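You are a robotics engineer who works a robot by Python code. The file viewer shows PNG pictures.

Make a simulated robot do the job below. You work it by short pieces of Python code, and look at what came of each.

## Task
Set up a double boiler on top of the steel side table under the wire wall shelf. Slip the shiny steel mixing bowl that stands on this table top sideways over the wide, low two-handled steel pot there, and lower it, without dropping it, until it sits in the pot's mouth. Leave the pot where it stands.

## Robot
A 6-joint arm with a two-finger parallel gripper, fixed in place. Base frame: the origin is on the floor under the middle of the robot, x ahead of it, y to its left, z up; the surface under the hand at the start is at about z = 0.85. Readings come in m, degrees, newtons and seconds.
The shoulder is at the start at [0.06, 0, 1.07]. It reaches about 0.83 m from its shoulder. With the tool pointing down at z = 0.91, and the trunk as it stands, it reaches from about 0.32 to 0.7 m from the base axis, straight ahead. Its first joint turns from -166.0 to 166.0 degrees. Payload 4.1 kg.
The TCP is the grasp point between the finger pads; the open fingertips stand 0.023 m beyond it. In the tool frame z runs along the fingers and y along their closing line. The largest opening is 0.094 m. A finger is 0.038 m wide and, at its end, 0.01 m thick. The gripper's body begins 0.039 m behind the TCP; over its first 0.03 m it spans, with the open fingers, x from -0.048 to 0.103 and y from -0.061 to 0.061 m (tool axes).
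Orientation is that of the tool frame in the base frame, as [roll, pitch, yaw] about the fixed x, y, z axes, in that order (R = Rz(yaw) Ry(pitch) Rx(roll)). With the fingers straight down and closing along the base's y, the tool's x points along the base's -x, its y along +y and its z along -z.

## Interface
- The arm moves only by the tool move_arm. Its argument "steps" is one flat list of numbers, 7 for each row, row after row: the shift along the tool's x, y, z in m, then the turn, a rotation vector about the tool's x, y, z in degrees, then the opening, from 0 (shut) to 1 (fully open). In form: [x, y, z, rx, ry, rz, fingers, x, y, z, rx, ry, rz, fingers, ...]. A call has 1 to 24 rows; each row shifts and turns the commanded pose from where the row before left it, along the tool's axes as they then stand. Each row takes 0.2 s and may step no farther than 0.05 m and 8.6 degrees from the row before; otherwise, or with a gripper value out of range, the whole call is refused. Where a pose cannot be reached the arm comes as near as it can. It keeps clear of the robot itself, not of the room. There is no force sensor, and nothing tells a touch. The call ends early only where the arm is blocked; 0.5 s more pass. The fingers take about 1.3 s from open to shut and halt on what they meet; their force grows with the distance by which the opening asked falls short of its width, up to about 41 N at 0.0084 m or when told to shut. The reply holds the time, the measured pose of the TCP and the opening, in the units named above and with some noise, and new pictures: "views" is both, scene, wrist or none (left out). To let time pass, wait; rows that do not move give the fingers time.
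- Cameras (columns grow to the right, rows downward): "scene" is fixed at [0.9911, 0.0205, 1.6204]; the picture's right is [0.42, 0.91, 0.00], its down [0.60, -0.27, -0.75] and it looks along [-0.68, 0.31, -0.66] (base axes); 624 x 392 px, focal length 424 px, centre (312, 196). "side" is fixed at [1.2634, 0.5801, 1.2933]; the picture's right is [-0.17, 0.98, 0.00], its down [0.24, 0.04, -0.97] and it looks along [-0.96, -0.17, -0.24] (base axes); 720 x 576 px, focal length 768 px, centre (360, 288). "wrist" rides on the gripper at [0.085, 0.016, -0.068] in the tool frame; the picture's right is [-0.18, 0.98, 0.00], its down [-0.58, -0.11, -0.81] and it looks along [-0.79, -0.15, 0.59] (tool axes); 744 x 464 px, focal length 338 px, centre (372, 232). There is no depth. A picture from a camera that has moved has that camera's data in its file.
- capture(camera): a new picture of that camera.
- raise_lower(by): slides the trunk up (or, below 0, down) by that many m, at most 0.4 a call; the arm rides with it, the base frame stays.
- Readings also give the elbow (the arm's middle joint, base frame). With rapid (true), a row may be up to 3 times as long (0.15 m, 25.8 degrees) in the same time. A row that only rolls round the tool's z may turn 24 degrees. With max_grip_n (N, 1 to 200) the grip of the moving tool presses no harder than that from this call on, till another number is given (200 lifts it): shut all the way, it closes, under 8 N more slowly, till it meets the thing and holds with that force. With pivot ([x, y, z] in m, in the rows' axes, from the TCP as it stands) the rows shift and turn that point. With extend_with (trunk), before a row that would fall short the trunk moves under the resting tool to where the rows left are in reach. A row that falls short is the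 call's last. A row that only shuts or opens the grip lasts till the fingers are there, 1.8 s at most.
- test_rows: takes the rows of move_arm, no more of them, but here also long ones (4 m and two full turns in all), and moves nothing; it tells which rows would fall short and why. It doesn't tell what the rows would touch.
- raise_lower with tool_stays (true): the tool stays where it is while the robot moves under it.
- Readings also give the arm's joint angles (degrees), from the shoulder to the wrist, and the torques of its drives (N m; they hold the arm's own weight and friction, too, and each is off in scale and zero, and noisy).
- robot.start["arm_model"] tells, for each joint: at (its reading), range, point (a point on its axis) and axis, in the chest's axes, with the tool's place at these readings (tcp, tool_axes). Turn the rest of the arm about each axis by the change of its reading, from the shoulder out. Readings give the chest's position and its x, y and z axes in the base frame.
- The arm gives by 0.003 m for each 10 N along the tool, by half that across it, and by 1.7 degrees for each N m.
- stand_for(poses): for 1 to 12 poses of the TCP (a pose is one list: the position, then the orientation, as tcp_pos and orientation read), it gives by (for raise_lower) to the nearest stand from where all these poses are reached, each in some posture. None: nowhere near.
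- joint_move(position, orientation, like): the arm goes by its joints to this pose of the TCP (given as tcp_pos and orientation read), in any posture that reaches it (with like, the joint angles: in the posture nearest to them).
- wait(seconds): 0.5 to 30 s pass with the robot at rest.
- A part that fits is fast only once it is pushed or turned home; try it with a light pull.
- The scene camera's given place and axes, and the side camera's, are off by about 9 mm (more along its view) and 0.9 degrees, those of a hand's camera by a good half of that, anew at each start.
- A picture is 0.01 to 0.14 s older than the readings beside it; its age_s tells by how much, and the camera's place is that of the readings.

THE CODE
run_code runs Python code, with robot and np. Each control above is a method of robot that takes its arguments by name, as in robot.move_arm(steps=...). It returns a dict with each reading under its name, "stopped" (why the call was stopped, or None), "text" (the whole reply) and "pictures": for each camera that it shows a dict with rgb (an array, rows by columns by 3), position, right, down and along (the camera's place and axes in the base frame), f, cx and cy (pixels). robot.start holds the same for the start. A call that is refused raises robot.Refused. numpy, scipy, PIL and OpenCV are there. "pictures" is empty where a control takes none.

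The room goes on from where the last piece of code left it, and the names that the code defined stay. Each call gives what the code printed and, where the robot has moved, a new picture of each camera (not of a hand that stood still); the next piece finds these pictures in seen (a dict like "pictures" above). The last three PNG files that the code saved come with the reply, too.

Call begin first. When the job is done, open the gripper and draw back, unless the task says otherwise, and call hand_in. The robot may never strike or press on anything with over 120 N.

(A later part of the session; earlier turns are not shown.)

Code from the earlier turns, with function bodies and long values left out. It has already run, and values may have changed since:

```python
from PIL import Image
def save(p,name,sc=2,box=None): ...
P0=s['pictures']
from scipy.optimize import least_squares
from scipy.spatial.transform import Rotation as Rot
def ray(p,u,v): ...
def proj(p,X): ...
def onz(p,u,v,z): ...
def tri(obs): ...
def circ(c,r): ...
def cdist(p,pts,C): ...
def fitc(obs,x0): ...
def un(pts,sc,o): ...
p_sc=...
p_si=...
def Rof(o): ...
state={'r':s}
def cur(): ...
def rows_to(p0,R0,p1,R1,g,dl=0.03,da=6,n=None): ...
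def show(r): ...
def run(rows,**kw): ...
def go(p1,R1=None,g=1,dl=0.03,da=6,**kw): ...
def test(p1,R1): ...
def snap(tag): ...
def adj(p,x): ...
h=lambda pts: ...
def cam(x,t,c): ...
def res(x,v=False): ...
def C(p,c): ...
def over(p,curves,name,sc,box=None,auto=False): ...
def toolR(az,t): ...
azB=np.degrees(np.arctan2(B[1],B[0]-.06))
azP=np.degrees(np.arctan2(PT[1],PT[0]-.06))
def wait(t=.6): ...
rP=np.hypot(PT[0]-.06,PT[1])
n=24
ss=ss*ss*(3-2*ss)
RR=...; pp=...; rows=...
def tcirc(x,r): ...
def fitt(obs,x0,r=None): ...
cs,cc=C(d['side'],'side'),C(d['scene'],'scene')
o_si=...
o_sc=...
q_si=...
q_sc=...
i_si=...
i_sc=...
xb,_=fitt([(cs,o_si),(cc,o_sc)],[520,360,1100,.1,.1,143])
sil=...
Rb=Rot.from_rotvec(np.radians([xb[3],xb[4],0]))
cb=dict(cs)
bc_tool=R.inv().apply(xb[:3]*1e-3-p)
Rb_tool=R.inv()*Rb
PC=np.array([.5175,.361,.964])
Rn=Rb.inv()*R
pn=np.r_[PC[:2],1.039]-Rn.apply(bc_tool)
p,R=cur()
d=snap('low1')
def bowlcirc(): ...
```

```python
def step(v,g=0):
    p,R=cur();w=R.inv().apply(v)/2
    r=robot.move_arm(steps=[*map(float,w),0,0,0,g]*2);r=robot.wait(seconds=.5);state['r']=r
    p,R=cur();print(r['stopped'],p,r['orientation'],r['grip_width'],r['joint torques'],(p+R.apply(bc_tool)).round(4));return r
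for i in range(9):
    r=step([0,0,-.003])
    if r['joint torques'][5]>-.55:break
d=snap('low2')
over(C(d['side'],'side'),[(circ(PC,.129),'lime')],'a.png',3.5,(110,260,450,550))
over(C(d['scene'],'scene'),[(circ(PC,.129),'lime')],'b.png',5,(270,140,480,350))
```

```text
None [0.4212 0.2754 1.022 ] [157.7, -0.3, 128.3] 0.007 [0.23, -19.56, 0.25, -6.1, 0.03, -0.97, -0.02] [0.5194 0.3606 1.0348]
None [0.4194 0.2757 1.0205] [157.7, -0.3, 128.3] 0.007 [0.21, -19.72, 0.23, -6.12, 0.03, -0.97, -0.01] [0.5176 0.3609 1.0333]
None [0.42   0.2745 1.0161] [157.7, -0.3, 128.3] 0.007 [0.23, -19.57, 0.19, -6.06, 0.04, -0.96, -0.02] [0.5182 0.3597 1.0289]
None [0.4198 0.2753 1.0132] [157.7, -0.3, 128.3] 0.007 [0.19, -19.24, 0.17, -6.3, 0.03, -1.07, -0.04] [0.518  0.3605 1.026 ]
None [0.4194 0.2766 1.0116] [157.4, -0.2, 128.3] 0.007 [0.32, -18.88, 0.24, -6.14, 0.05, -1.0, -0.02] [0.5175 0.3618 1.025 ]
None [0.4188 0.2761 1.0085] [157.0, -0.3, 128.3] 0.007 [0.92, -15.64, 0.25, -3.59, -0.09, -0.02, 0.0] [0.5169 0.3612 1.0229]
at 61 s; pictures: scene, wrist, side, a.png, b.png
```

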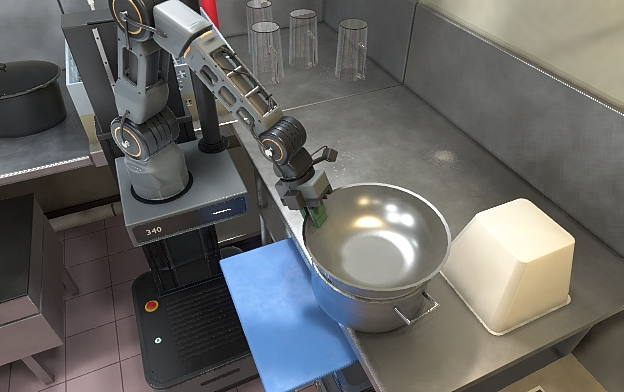

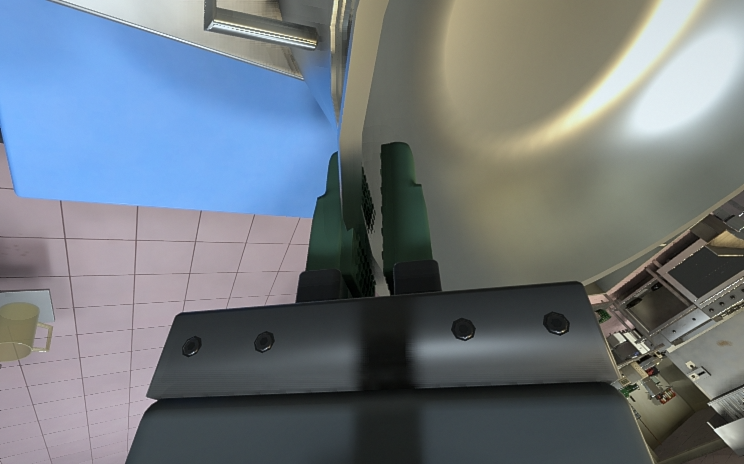

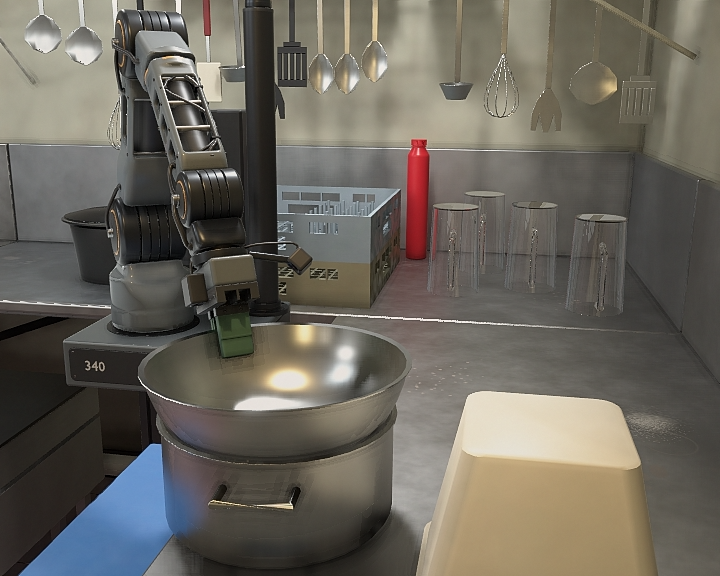

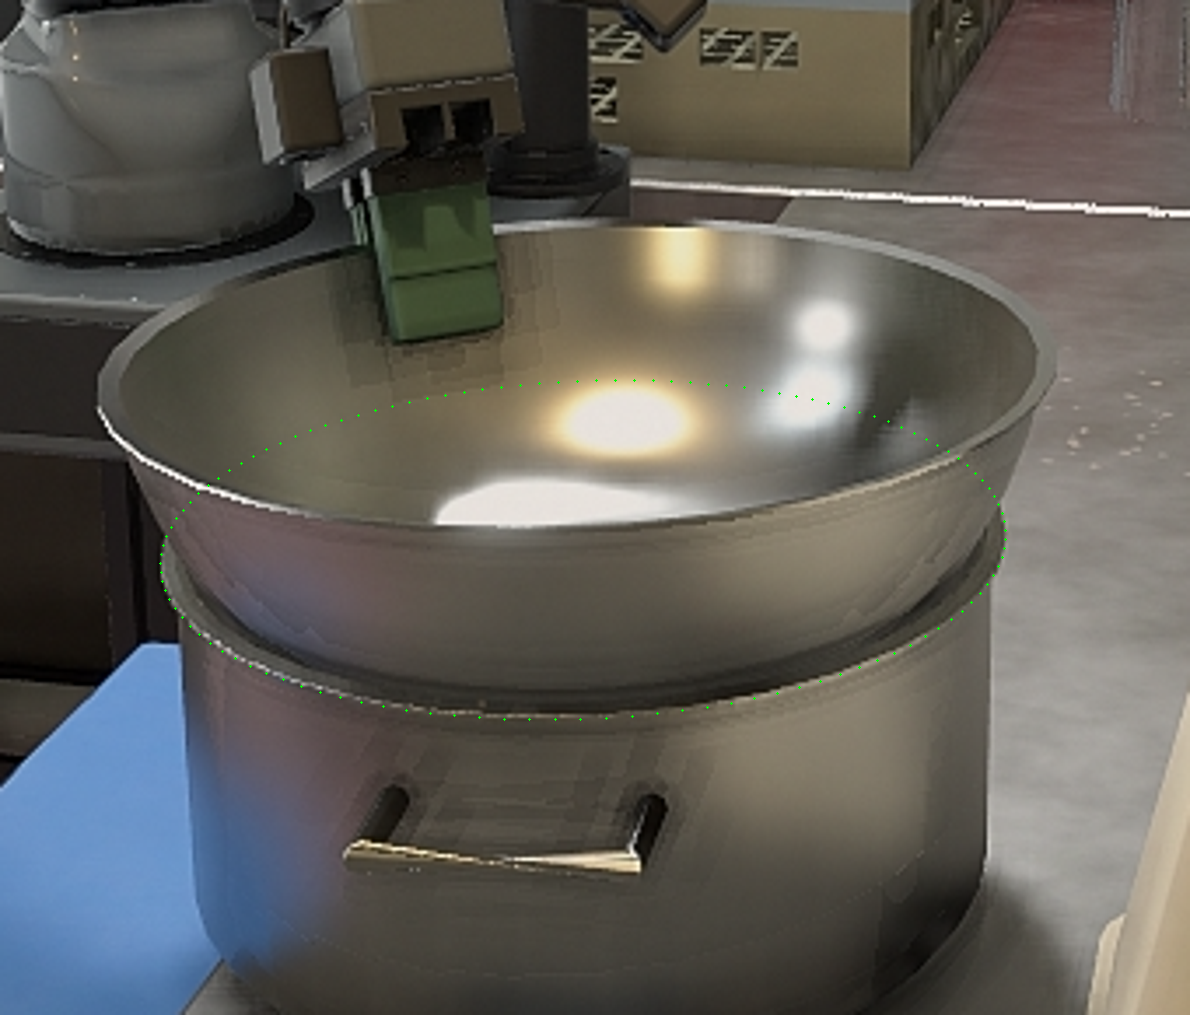

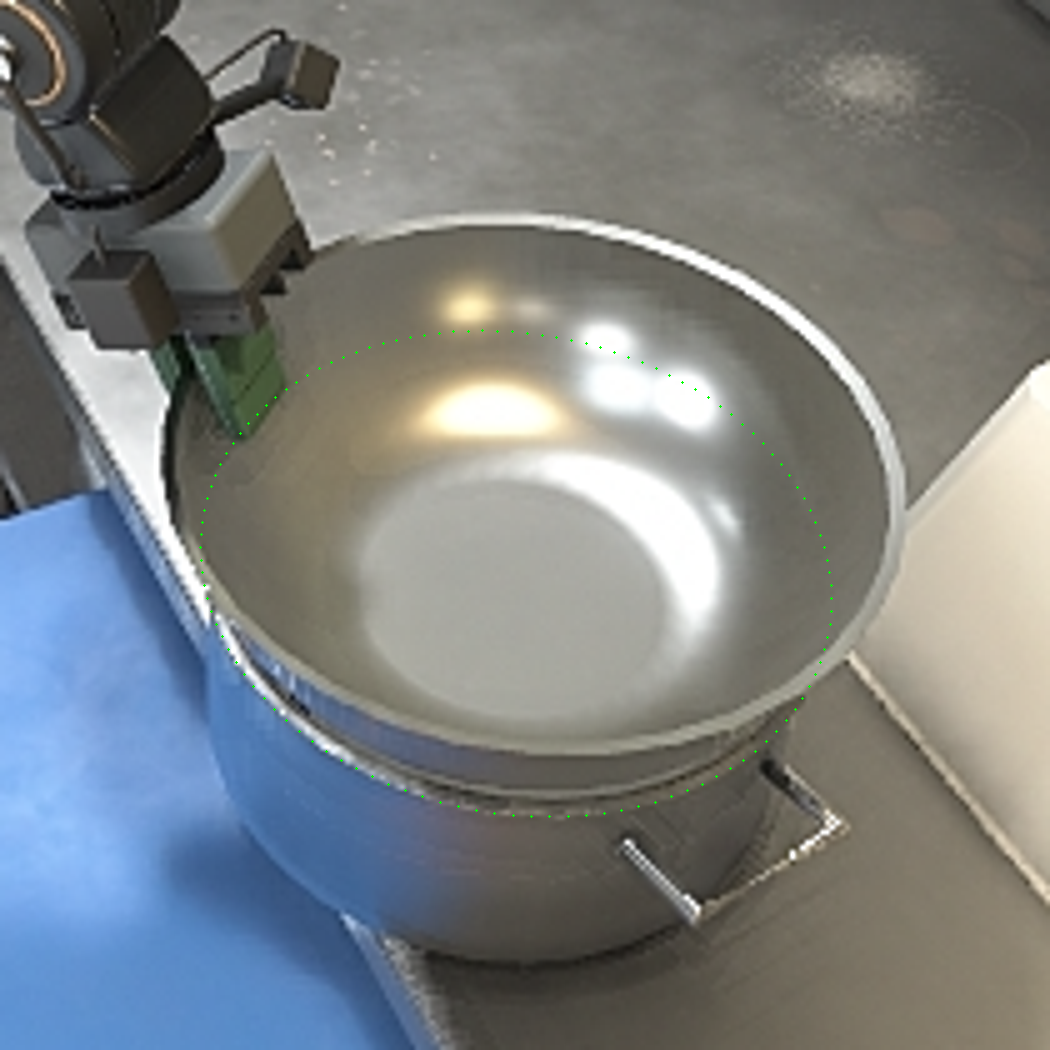

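```python
run([[0,0,0,0,0,0,g] for g in (.04,.07,.1,.12,.15,.18,.21,.25,.3,.35,.35)])
wait(1.0)
d=snap('rel')
over(C(d['side'],'side'),[(circ(PC,.129),'lime')],'a.png',3.5,(110,260,450,550))
```

```text
{'stopped': None, 'time_s': 63.8, 'tcp_pos': [0.4191, 0.2758, 1.0077], 'orientation': [157.5, -0.2, 127.9], 'grip_width': 0.0333, 'joint angles': [-37.4, 13.4, 0.0, 118.0, 0.9, 26.1, 88.8], 'joint torques': [0.29, -16.28, 0.16, -4.68, 0.01, -0.25, -0.03], 'elbow': [0.1454, 0.0638, 1.3655]}
{'stopped': None, 'time_s': 64.8, 'tcp_pos': [0.4191, 0.2758, 1.0077], 'orientation': [157.5, -0.2, 127.9], 'grip_width': 0.0333, 'joint angles': [-37.4, 13.4, 0.0, 118.0, 0.9, 26.1, 88.8], 'joint torques': [0.17, -16.49, 0.16, -4.68, 0.01, -0.25, -0.02], 'elbow': [0.1454, 0.0638, 1.3655]}
at 65 s; pictures: scene, wrist, side, a.png
```

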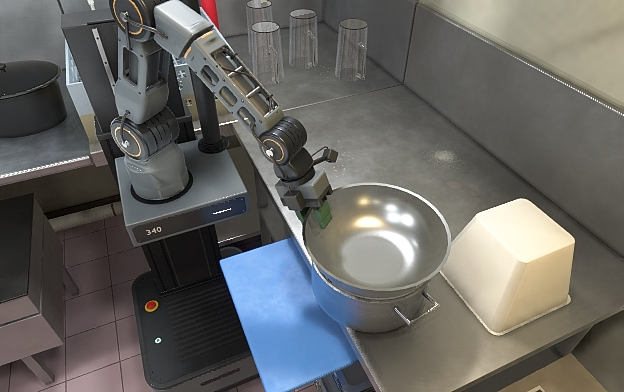

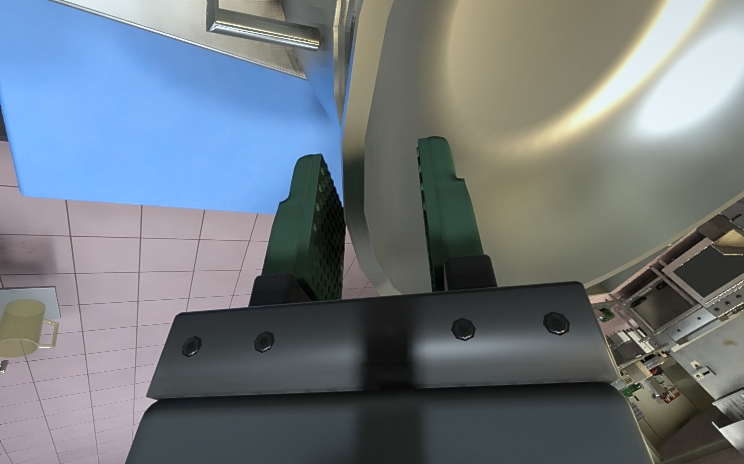

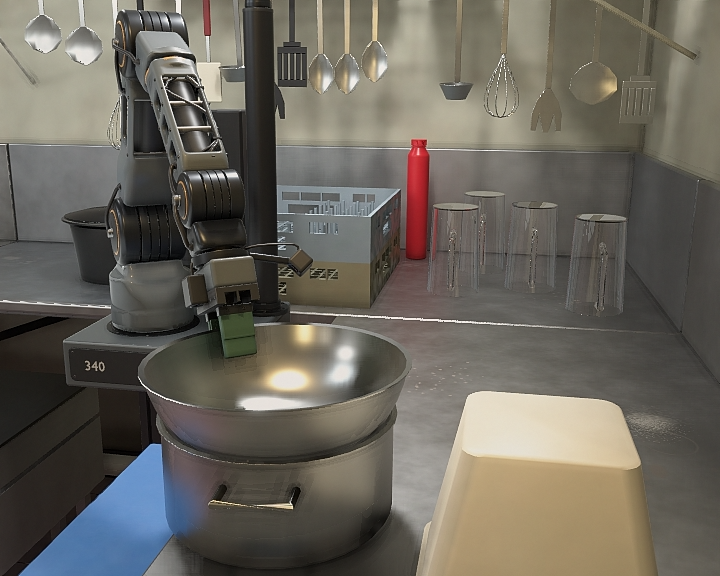

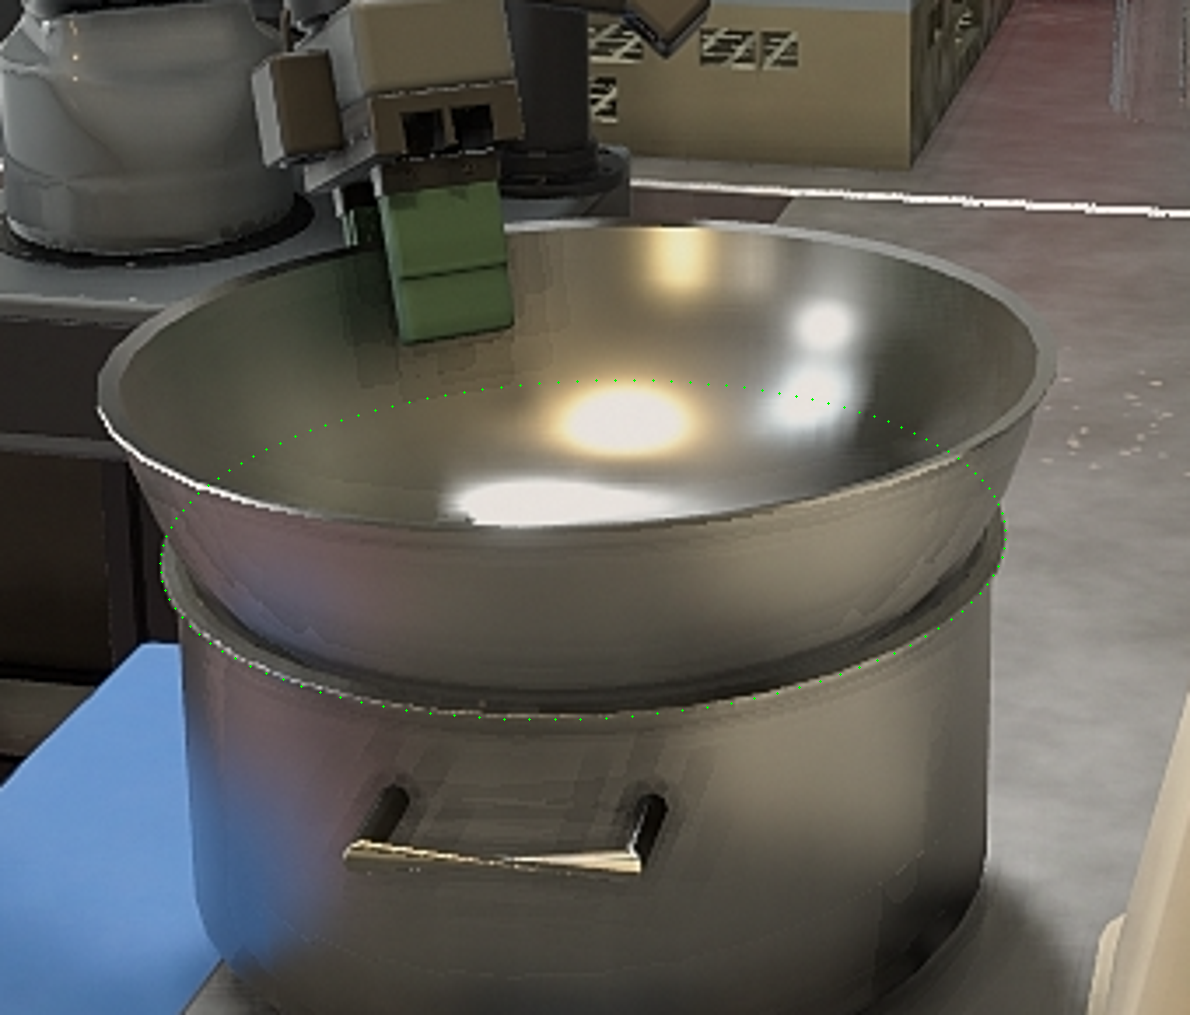

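```python
run([[0,0,-.006,0,0,0,.45]]*4+[[0,0,-.012,0,0,0,.5]]*5)
Rv=Rof([180,0,170])
test([0.29,0.31,1.22],Rv)
p,R=cur()
go(p+[-.02,-.01,.07],R,g=1,dl=.02)
go([0.29,0.31,1.22],Rv,g=1,dl=.02)
wait(3)
d=snap('end')
fin=np.r_[PC[:2],1.023]
over(C(d['side'],'side'),[(circ(PC,.129),'lime'),(circ(fin,.1445),'red')],'a.png',3.5,(110,290,450,576))
over(C(d['scene'],'scene'),[(circ(PC,.129),'lime'),(circ(fin,.1445),'red')],'b.png',5,(270,140,480,350))
a=np.abs(np.asarray(d['scene']['rgb'],float)-np.asarray(P0['scene']['rgb'],float)).mean(2)
Image.fromarray(np.clip(a*4,0,255).astype(np.uint8)).resize((1248,784)).save('c.png')
```

```text
{'stopped': None, 'time_s': 67.1, 'tcp_pos': [0.395, 0.2544, 1.0855], 'orientation': [157.4, -0.2, 128.0], 'grip_width': 0.047, 'joint angles': [-37.0, 1.0, 0.0, 118.3, 0.9, 38.2, 88.6], 'joint torques': [0.03, -13.3, 0.29, -5.19, -0.04, -0.21, 0.02], 'elbow': [0.0957, 0.0241, 1.385]}
every row is in reach
{'stopped': None, 'time_s': 68.4, 'tcp_pos': [0.3753, 0.2449, 1.1556], 'orientation': [157.4, -0.2, 128.1], 'grip_width': 0.094, 'joint angles': [-37.8, -6.9, 0.0, 114.1, 0.4, 50.1, 89.6], 'joint torques': [0.23, -10.42, 0.19, -5.31, 0.05, -0.36, -0.02], 'elbow': [0.061, -0.001, 1.386]}
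{'stopped': None, 'time_s': 70.5, 'tcp_pos': [0.2897, 0.3111, 1.22], 'orientation': [-179.7, -0.3, 170.2], 'grip_width': 0.094, 'joint angles': [-53.4, 2.4, 0.0, 90.9, 0.1, 87.1, 63.1], 'joint torques': [-0.24, -14.23, 0.2, -4.99, -0.08, 0.16, 0.0], 'elbow': [0.0894, 0.0343, 1.3796]}
{'stopped': None, 'time_s': 73.5, 'tcp_pos': [0.2897, 0.3112, 1.2196], 'orientation': [-179.9, -0.1, 170.0], 'grip_width': 0.094, 'joint angles': [-53.4, 2.3, 0.0, 91.1, 0.0, 86.9, 63.3], 'joint torques': [0.29, -13.5, 0.16, -5.31, 0.01, 0.22, -0.03], 'elbow': [0.0894, 0.0343, 1.3796]}
at 73 s; pictures: scene, wrist, side, a.png, b.png, c.png
```

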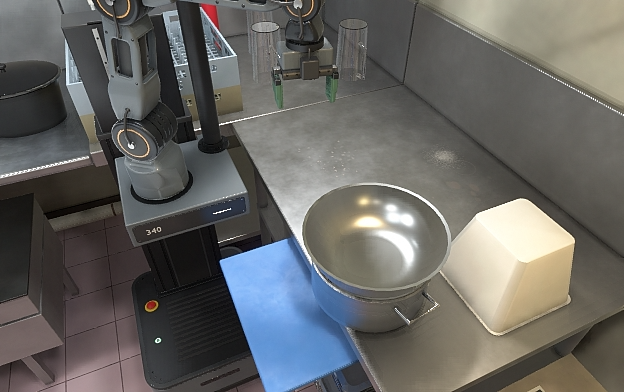

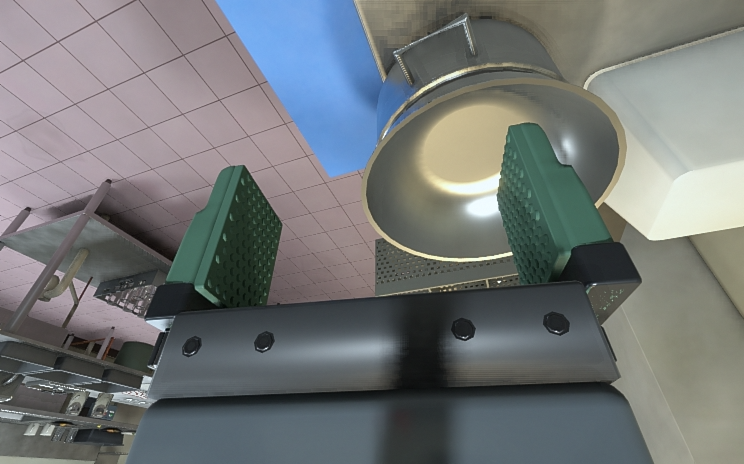

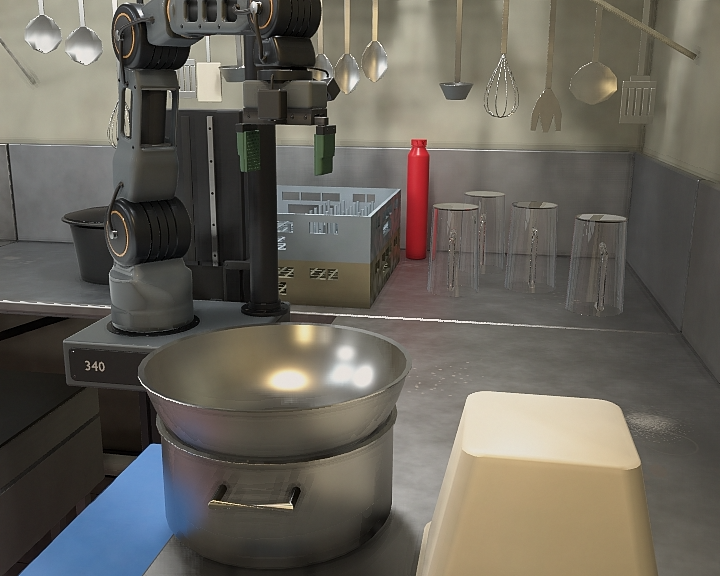

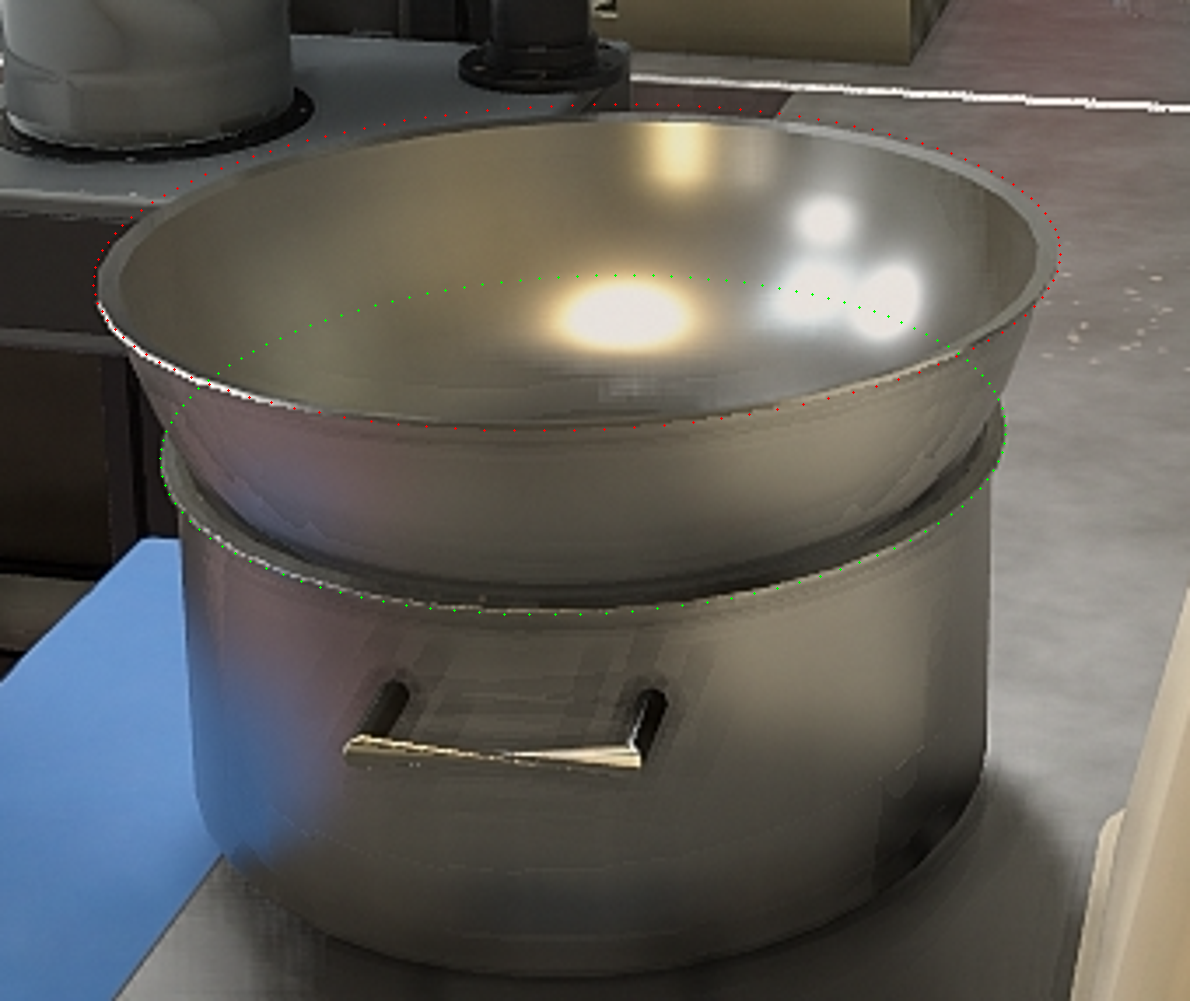

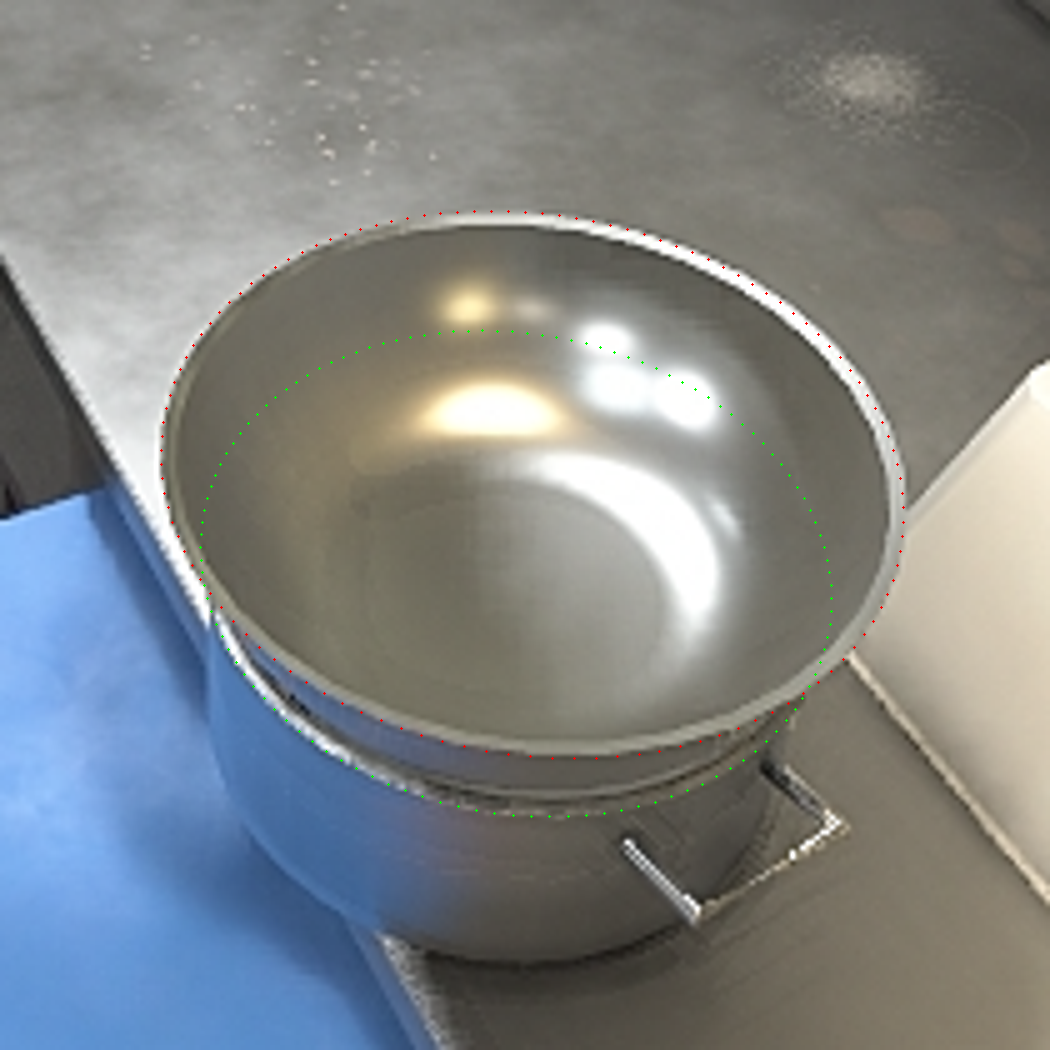

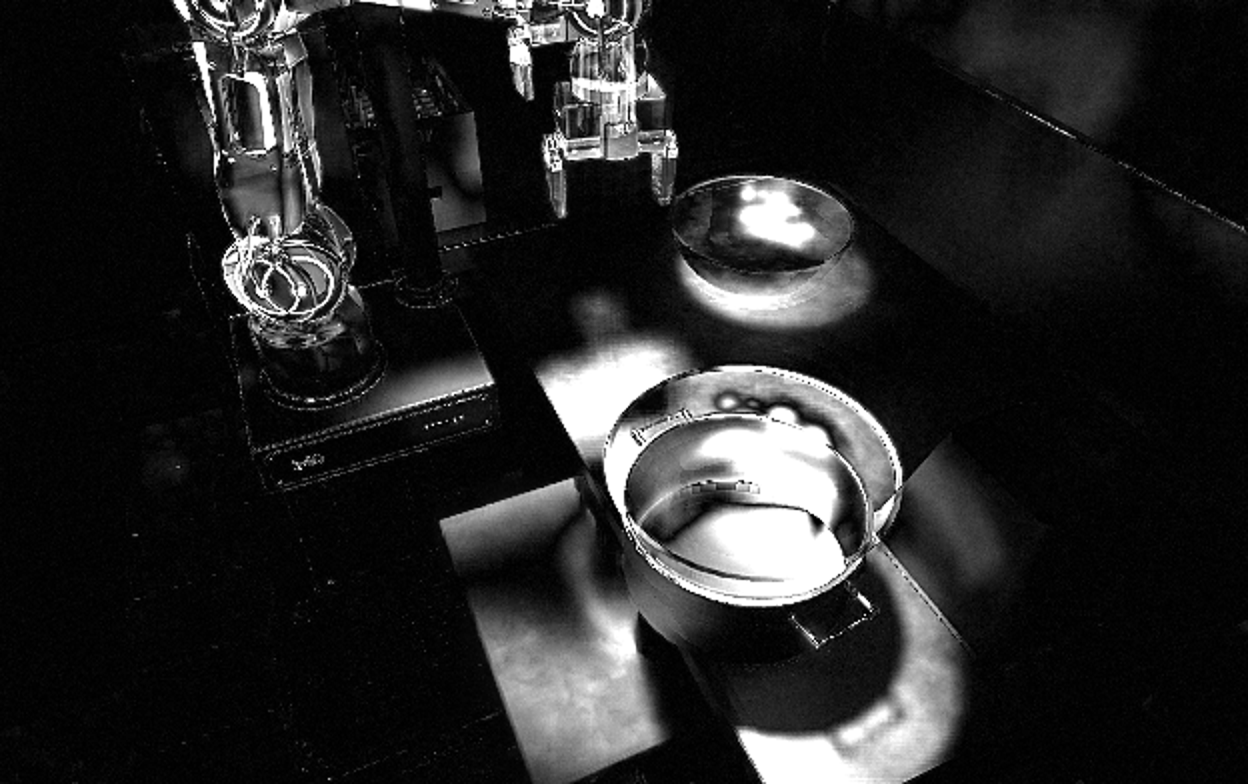

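Request:
hand_in()

```text
Handed in.
```

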